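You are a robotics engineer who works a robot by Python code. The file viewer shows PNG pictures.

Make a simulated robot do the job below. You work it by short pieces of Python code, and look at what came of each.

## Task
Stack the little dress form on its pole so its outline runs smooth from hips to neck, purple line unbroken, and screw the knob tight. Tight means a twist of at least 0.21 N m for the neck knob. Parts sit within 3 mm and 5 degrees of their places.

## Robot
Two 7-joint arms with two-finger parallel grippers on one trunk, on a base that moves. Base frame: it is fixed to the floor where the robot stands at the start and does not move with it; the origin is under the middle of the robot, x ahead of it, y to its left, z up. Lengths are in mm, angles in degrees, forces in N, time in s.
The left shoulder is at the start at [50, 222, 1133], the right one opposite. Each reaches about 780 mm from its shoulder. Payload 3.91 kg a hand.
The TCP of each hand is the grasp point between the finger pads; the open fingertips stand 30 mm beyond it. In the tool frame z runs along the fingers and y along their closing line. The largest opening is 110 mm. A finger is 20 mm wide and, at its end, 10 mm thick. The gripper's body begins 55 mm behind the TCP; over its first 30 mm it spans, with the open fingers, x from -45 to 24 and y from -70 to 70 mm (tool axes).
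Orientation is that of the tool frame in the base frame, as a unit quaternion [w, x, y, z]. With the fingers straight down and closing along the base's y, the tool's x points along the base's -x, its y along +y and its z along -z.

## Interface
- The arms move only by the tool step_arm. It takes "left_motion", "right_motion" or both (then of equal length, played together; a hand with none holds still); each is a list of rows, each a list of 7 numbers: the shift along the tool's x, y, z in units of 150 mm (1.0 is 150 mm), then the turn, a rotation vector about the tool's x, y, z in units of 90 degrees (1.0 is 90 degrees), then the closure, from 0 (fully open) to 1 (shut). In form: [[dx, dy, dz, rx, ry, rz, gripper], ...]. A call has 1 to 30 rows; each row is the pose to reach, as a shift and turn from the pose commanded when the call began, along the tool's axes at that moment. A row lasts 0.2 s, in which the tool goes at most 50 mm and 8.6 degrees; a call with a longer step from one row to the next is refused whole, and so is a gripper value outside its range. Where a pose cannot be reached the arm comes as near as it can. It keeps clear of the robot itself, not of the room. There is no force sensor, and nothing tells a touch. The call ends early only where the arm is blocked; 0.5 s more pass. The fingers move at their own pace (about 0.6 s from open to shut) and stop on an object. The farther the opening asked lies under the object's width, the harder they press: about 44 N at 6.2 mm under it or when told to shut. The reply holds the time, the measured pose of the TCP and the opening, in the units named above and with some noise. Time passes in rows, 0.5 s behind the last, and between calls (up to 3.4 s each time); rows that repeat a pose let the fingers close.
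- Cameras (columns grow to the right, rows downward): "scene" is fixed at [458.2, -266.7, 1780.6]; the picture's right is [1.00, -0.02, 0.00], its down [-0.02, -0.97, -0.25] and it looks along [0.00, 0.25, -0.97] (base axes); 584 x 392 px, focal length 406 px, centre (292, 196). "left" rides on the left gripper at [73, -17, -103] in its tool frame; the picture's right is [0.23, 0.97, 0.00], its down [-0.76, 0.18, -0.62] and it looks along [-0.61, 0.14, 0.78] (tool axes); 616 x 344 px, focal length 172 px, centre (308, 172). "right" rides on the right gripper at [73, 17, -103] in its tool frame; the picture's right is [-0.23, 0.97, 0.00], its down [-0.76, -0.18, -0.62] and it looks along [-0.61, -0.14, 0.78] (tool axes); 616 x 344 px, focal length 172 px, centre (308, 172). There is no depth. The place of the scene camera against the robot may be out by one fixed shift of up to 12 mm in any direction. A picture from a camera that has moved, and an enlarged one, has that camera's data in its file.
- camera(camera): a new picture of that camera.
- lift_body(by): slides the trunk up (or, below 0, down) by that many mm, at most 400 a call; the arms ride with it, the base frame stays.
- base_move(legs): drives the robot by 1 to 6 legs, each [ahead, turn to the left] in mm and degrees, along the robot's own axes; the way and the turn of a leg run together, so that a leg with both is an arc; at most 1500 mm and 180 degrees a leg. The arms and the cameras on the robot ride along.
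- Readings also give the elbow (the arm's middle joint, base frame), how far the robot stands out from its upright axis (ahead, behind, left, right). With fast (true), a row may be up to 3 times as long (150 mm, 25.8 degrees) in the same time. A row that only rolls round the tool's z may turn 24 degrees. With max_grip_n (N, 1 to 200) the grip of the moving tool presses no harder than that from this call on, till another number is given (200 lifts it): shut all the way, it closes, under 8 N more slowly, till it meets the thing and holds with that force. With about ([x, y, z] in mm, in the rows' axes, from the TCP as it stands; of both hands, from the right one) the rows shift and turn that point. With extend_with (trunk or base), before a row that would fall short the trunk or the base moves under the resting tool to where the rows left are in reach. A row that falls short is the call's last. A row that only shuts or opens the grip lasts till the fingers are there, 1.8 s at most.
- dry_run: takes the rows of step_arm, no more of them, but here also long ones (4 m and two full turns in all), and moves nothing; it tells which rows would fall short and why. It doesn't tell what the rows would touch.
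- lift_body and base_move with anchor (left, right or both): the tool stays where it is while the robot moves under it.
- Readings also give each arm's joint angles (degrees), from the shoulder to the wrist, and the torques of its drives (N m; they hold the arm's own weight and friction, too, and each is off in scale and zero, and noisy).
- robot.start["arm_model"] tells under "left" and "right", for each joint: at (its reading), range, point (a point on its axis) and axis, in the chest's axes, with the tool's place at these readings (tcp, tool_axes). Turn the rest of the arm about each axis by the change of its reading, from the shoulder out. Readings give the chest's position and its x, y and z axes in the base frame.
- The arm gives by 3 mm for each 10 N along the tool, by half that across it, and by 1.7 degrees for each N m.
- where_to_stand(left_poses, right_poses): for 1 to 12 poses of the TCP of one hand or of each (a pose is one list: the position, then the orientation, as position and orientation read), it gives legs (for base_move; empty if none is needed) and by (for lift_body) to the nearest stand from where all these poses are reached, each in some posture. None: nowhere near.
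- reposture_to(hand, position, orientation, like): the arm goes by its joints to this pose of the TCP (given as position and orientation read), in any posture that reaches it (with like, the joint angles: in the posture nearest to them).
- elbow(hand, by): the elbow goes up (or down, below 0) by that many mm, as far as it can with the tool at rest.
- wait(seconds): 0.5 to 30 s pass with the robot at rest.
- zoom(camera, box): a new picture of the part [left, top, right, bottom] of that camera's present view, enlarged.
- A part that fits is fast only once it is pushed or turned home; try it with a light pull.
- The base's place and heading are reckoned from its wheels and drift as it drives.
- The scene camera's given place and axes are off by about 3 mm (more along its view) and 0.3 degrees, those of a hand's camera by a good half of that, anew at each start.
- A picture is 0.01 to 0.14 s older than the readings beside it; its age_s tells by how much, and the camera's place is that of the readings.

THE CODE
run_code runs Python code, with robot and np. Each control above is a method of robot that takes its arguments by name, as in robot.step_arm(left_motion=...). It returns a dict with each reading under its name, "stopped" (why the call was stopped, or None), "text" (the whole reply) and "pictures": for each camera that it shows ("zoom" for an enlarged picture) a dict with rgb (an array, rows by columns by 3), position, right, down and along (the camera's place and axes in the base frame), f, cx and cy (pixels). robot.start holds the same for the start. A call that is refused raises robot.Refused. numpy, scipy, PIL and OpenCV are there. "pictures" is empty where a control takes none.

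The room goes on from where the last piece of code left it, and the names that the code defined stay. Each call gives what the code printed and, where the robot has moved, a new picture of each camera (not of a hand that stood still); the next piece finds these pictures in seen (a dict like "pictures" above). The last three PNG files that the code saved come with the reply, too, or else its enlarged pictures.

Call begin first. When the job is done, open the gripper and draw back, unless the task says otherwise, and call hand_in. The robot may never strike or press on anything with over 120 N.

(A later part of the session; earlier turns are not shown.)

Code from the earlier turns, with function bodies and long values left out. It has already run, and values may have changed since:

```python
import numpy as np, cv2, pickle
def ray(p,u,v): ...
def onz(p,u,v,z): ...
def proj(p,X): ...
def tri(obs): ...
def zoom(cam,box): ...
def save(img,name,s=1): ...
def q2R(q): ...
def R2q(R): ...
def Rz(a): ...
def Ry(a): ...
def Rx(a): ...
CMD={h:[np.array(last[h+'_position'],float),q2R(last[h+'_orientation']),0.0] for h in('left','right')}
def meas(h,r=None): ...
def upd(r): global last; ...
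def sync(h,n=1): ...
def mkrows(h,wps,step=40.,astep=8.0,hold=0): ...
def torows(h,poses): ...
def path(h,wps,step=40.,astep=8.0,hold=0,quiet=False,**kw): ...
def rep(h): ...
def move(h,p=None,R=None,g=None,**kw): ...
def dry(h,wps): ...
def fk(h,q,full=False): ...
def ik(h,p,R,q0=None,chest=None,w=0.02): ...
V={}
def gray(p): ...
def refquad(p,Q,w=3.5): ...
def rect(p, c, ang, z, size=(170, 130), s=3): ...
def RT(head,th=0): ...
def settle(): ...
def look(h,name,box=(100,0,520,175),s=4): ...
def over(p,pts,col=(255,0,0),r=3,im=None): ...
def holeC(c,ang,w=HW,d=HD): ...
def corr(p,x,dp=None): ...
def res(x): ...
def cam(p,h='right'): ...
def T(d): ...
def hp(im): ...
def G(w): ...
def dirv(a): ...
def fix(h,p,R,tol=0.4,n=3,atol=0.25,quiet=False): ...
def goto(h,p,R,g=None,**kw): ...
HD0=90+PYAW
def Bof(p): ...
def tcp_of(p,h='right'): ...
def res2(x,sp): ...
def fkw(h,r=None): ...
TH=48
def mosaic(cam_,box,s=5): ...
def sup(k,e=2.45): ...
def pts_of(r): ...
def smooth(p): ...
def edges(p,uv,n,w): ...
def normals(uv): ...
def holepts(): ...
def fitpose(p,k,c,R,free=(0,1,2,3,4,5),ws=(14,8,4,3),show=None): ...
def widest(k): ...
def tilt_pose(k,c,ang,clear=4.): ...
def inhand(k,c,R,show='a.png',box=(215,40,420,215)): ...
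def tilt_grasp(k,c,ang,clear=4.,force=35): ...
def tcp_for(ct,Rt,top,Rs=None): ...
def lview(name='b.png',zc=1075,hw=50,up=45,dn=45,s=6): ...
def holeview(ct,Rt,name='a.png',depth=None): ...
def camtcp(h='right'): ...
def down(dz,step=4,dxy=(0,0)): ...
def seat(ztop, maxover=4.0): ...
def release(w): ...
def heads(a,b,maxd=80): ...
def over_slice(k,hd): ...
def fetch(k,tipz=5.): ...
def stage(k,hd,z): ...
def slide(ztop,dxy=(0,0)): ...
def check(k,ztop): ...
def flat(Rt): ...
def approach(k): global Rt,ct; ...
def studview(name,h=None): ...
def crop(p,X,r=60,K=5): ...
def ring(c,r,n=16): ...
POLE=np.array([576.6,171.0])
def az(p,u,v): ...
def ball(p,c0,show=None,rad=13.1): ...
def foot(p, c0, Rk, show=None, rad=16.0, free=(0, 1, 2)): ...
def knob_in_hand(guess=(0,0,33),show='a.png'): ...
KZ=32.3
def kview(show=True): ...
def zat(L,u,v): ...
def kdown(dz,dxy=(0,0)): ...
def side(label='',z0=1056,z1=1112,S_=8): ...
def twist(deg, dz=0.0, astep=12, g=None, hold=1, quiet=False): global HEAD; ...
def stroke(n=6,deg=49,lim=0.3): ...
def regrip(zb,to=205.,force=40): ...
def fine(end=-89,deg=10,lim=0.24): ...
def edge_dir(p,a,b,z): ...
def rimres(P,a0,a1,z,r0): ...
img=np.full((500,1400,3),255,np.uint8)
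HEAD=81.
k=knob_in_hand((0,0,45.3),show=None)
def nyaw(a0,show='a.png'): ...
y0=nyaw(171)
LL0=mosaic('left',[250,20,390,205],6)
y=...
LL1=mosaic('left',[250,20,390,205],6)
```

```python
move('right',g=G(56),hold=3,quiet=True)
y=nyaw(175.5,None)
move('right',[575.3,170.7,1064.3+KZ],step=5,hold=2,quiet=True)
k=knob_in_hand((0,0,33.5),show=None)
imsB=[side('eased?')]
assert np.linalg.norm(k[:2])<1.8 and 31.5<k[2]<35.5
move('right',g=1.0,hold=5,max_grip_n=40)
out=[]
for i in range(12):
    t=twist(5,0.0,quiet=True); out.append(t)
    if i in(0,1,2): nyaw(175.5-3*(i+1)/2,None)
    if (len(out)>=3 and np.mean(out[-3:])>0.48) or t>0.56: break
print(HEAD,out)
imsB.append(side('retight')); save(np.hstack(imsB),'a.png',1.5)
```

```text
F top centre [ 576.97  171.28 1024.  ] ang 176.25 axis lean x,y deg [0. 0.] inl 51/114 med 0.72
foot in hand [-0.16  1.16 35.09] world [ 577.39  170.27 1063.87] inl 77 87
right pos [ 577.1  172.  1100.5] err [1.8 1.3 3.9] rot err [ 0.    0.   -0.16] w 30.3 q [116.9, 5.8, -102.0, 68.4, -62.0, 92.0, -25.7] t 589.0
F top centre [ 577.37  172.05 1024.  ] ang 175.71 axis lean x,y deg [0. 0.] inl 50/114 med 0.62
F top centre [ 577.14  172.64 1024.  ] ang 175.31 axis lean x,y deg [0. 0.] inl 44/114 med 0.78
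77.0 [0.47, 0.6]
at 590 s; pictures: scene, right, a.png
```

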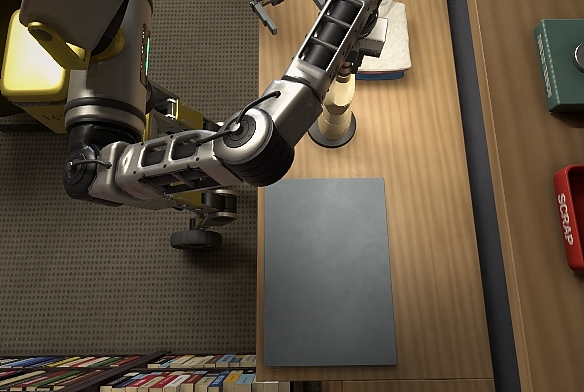

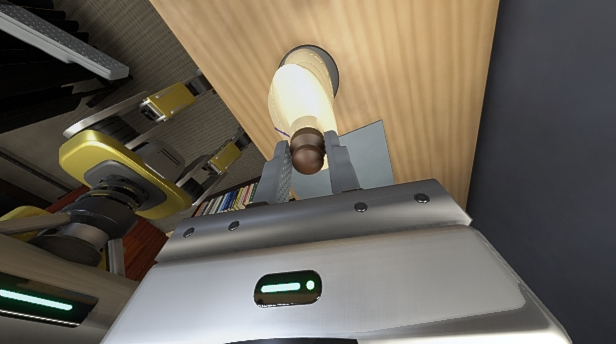

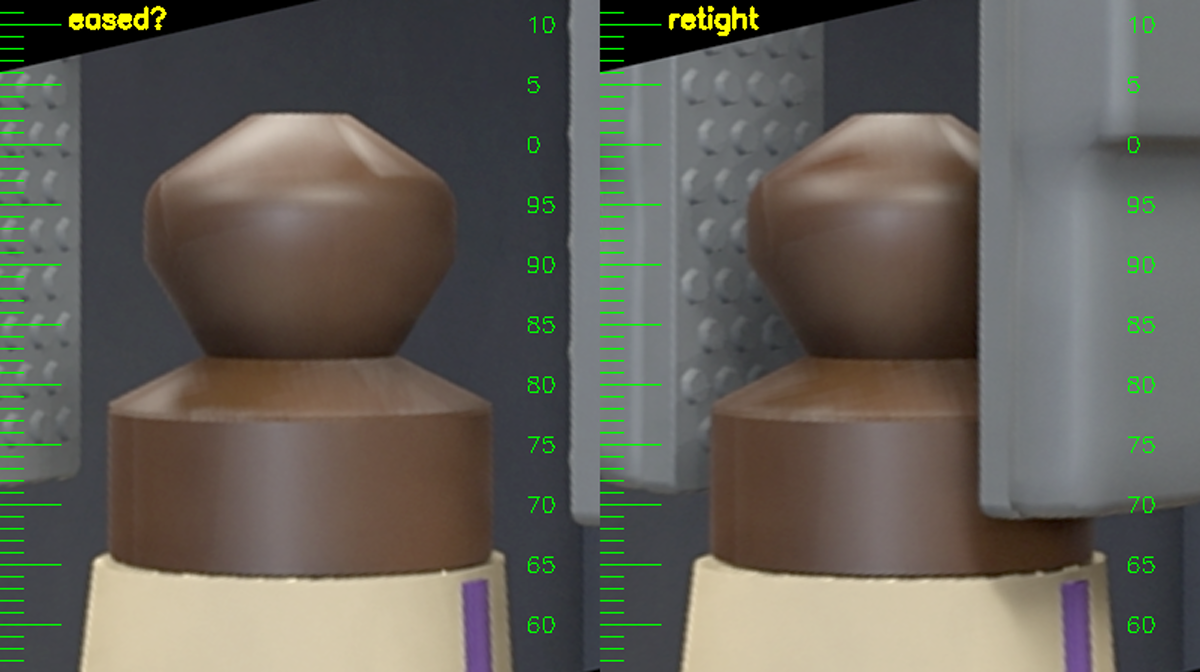

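```python
move('right',g=G(60),hold=3,quiet=True)
move('right',CMD['right'][0]+[0,0,70],step=12,hold=1,quiet=True)
path('right',[([560,120,1178],RT(HD0,TH),0)],hold=2)
P=mosaic('right',[270,70,400,200],6); V['top3']=P
c_,R_=fitpose(cam(P),'F',[POLE[0],POLE[1],1025],Rz(175),free=(0,1,2,5),ws=(8,5,3),show='c.png')
path('right',[([470,0,1150],RT(60,35),0),([470,20,1030],RT(55,75),0)],hold=2)
PR=mosaic('right',[230,15,390,200],6); PL=mosaic('left',[250,20,390,205],6)
save(PR,'a.png'); save(PL,'b.png')
```

```text
right pos [ 561.6  119.9 1180.1] err [ 1.6 -0.1  2.1] rot err [-0.06  0.04 -0.16] w 110.0 q [109.0, 40.0, -84.1, 92.5, -50.8, 64.8, -30.5] t 594.9
F top centre [ 577.1   170.38 1024.29] ang 175.66 axis lean x,y deg [0. 0.] inl 62/114 med 0.53
right pos [ 470.6   19.9 1031.4] err [ 0.6 -0.1  1.4] rot err [ 0.25  0.05 -0.18] w 110.0 q [85.9, 85.9, -101.8, 142.3, -134.1, 6.5, 32.1] t 597.6
at 598 s; pictures: scene, right, c.png, a.png, b.png
```

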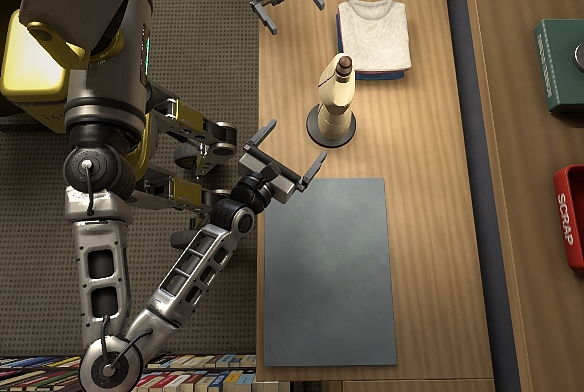

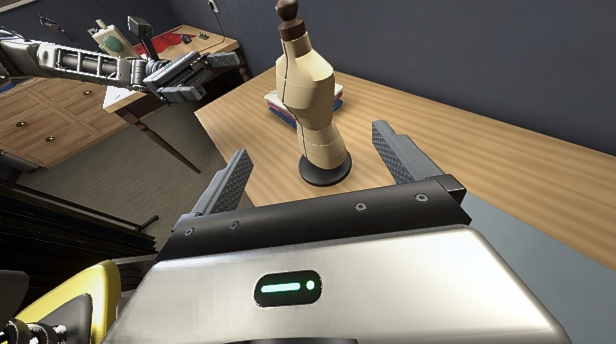

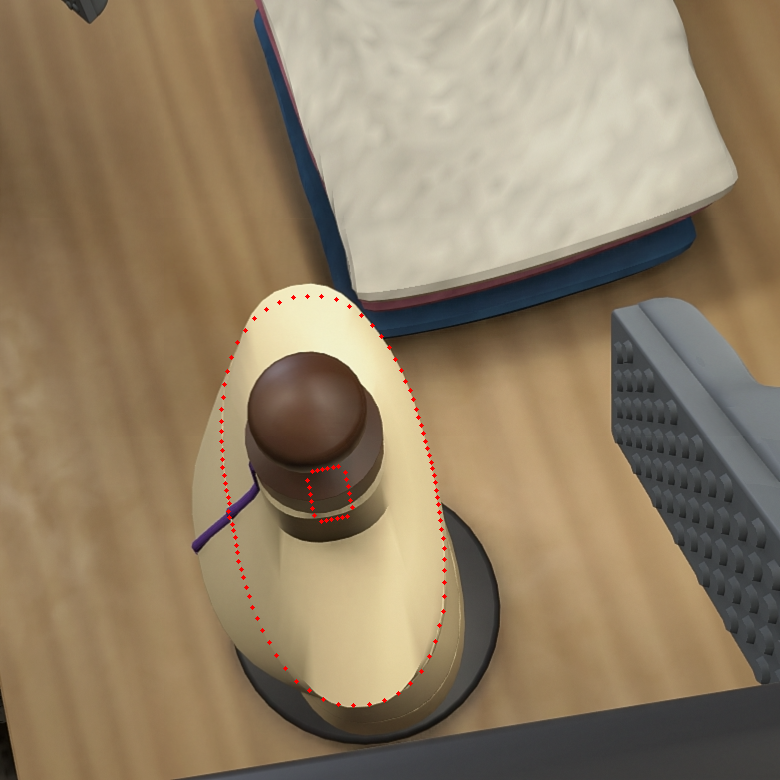

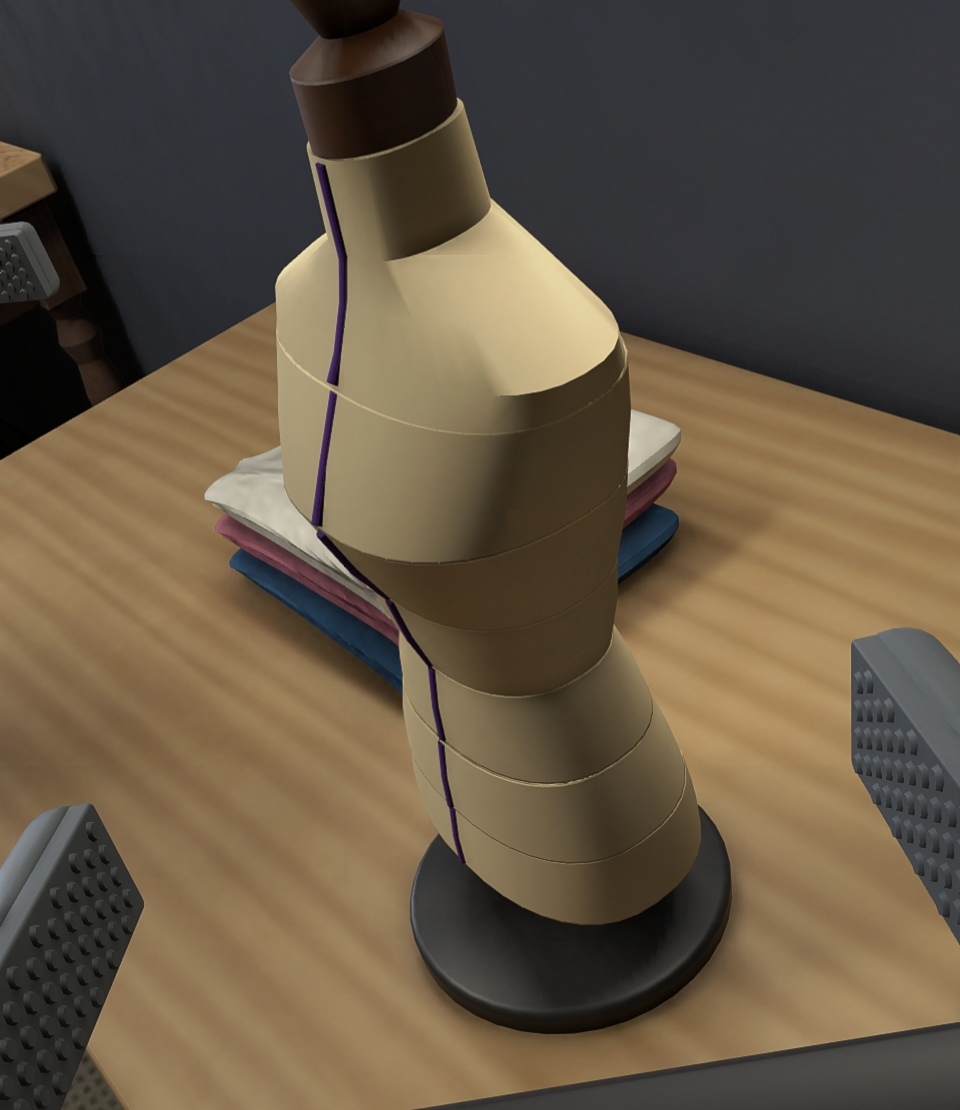

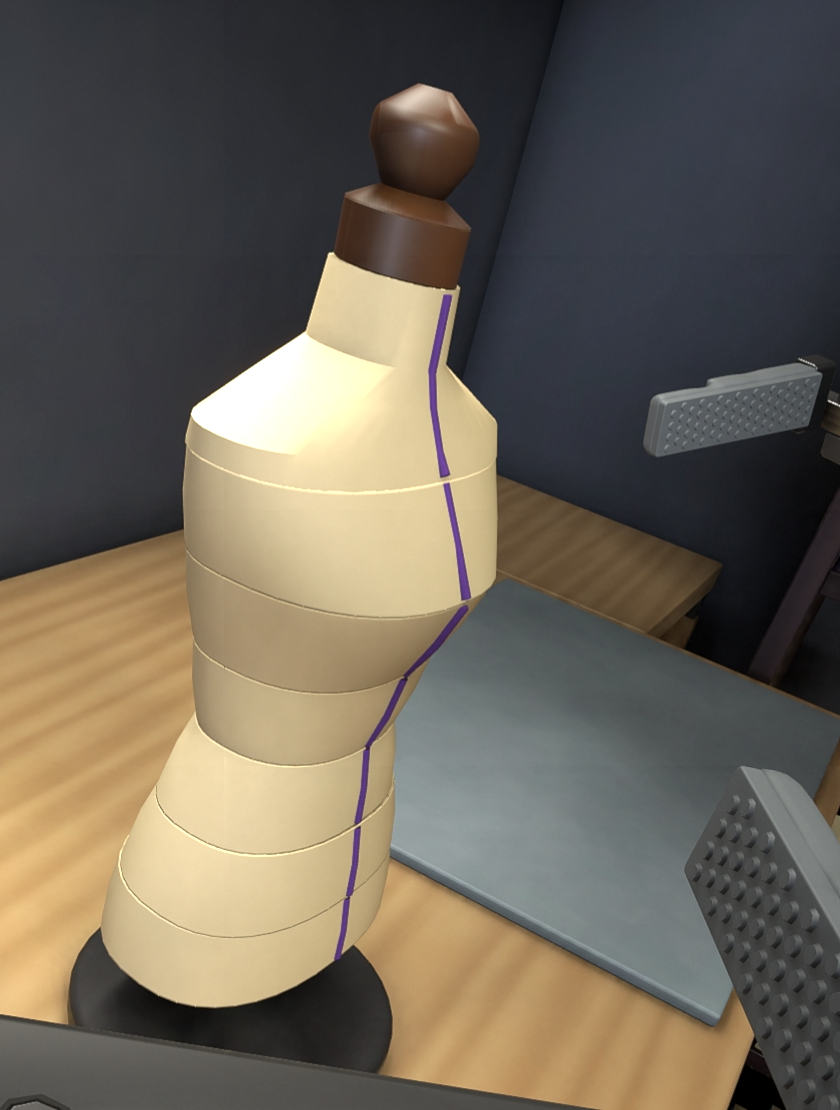

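```python
path('right',[([443,40,1000],RT(HD0,TH),G(95)),([443,90,885],RT(HD0,TH),None)],hold=2)
V['sC3']=mosaic('right',[200,20,480,215],5)
img=np.full((400,1400,3),255,np.uint8)
for n,col in (('sC',(255,0,0)),('sC2',(0,0,255)),('sC3',(0,150,0))):
    a,e,rm=rimres(V[n],132,160,810,64.3)
    z=np.sum(e*np.exp(-40j*np.radians(a))); print(n,round(rm,2),'amp %.3f'%(2*abs(z)/len(a)),'corner at %.2f'%((-np.degrees(np.angle(z))/40)%9))
    cv2.polylines(img,[np.stack([(a-132)*45+20,200-e*600],1).astype(np.int32)],False,col,1)
save(img,'a.png')
path('right',[([443,40,1000],None,0),([450,-20,1100],RT(65,45),0)],hold=1)
move('left',CMD['left'][0]+[-15,70,60],hold=1)
upd(robot.wait(seconds=3))
save(mosaic('left',[260,50,380,210],6),'b.png')
```

```text
right pos [443.6  91.7 888. ] err [0.6 1.7 3. ] rot err [0.02 0.04 0.02] w 95.1 q [92.1, 54.8, -120.4, 125.1, -81.9, 20.3, -30.5] t 600.4
sC 65.75 amp 0.062 corner at 4.84
sC2 64.62 amp 0.044 corner at 8.31
sC3 65.62 amp 0.117 corner at 6.58
right pos [ 451.1  -20.5 1099.7] err [ 1.1 -0.5 -0.3] rot err [-0.09  0.13 -0.23] w 109.9 q [118.3, 81.8, -97.2, 133.0, -63.2, 58.4, -12.9] t 602.4
left pos [ 461.6  417.5 1085.8] err [0.4  3.19 0.8 ] rot err [ 0.13 -0.26 -0.02] w 109.9 q [109.3, 104.1, -118.8, 125.3, -2.6, 38.3, -99.0] t 603.4
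at 606 s; pictures: scene, right, left, a.png, b.png
```

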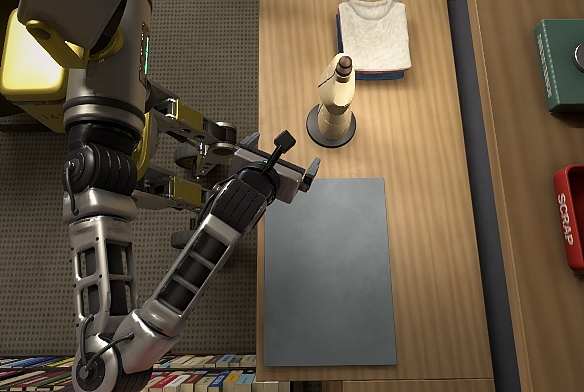

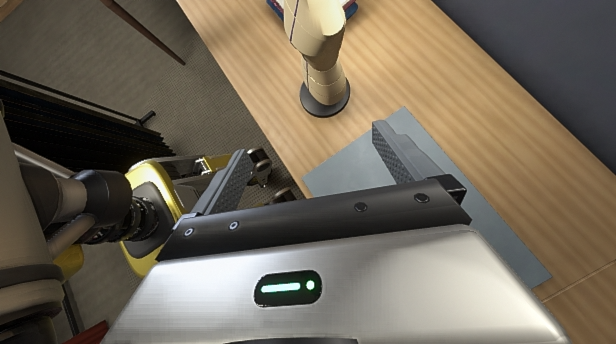

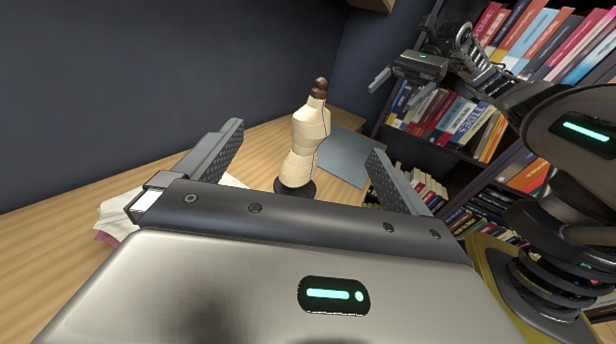

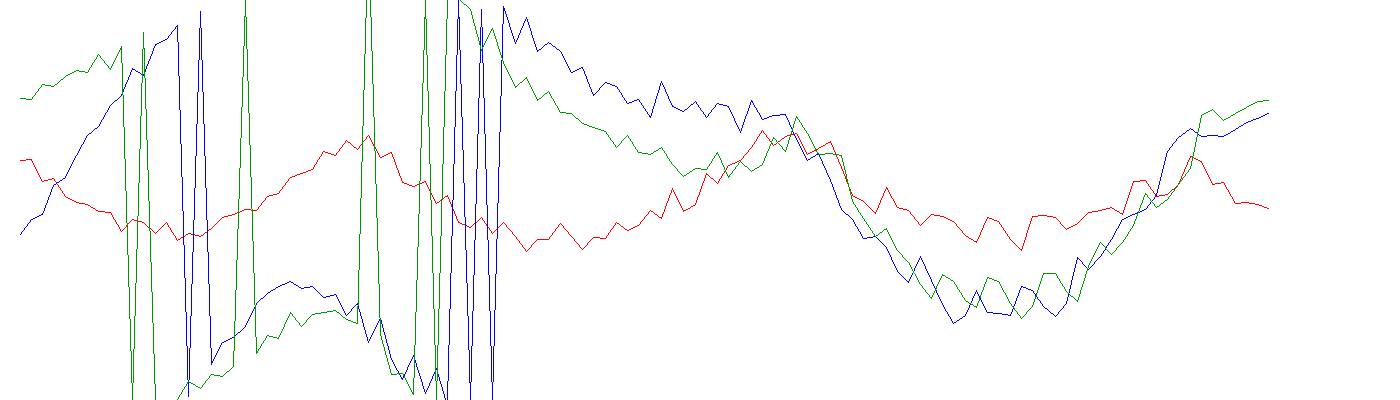

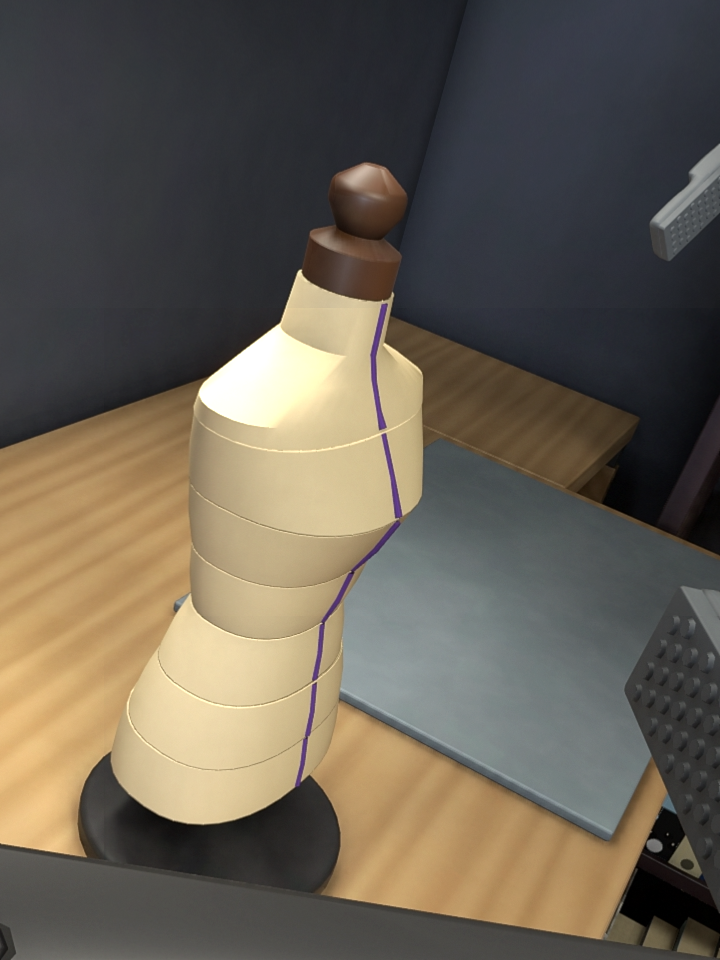

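Request:
hand_in()

```text
Handed in.
```

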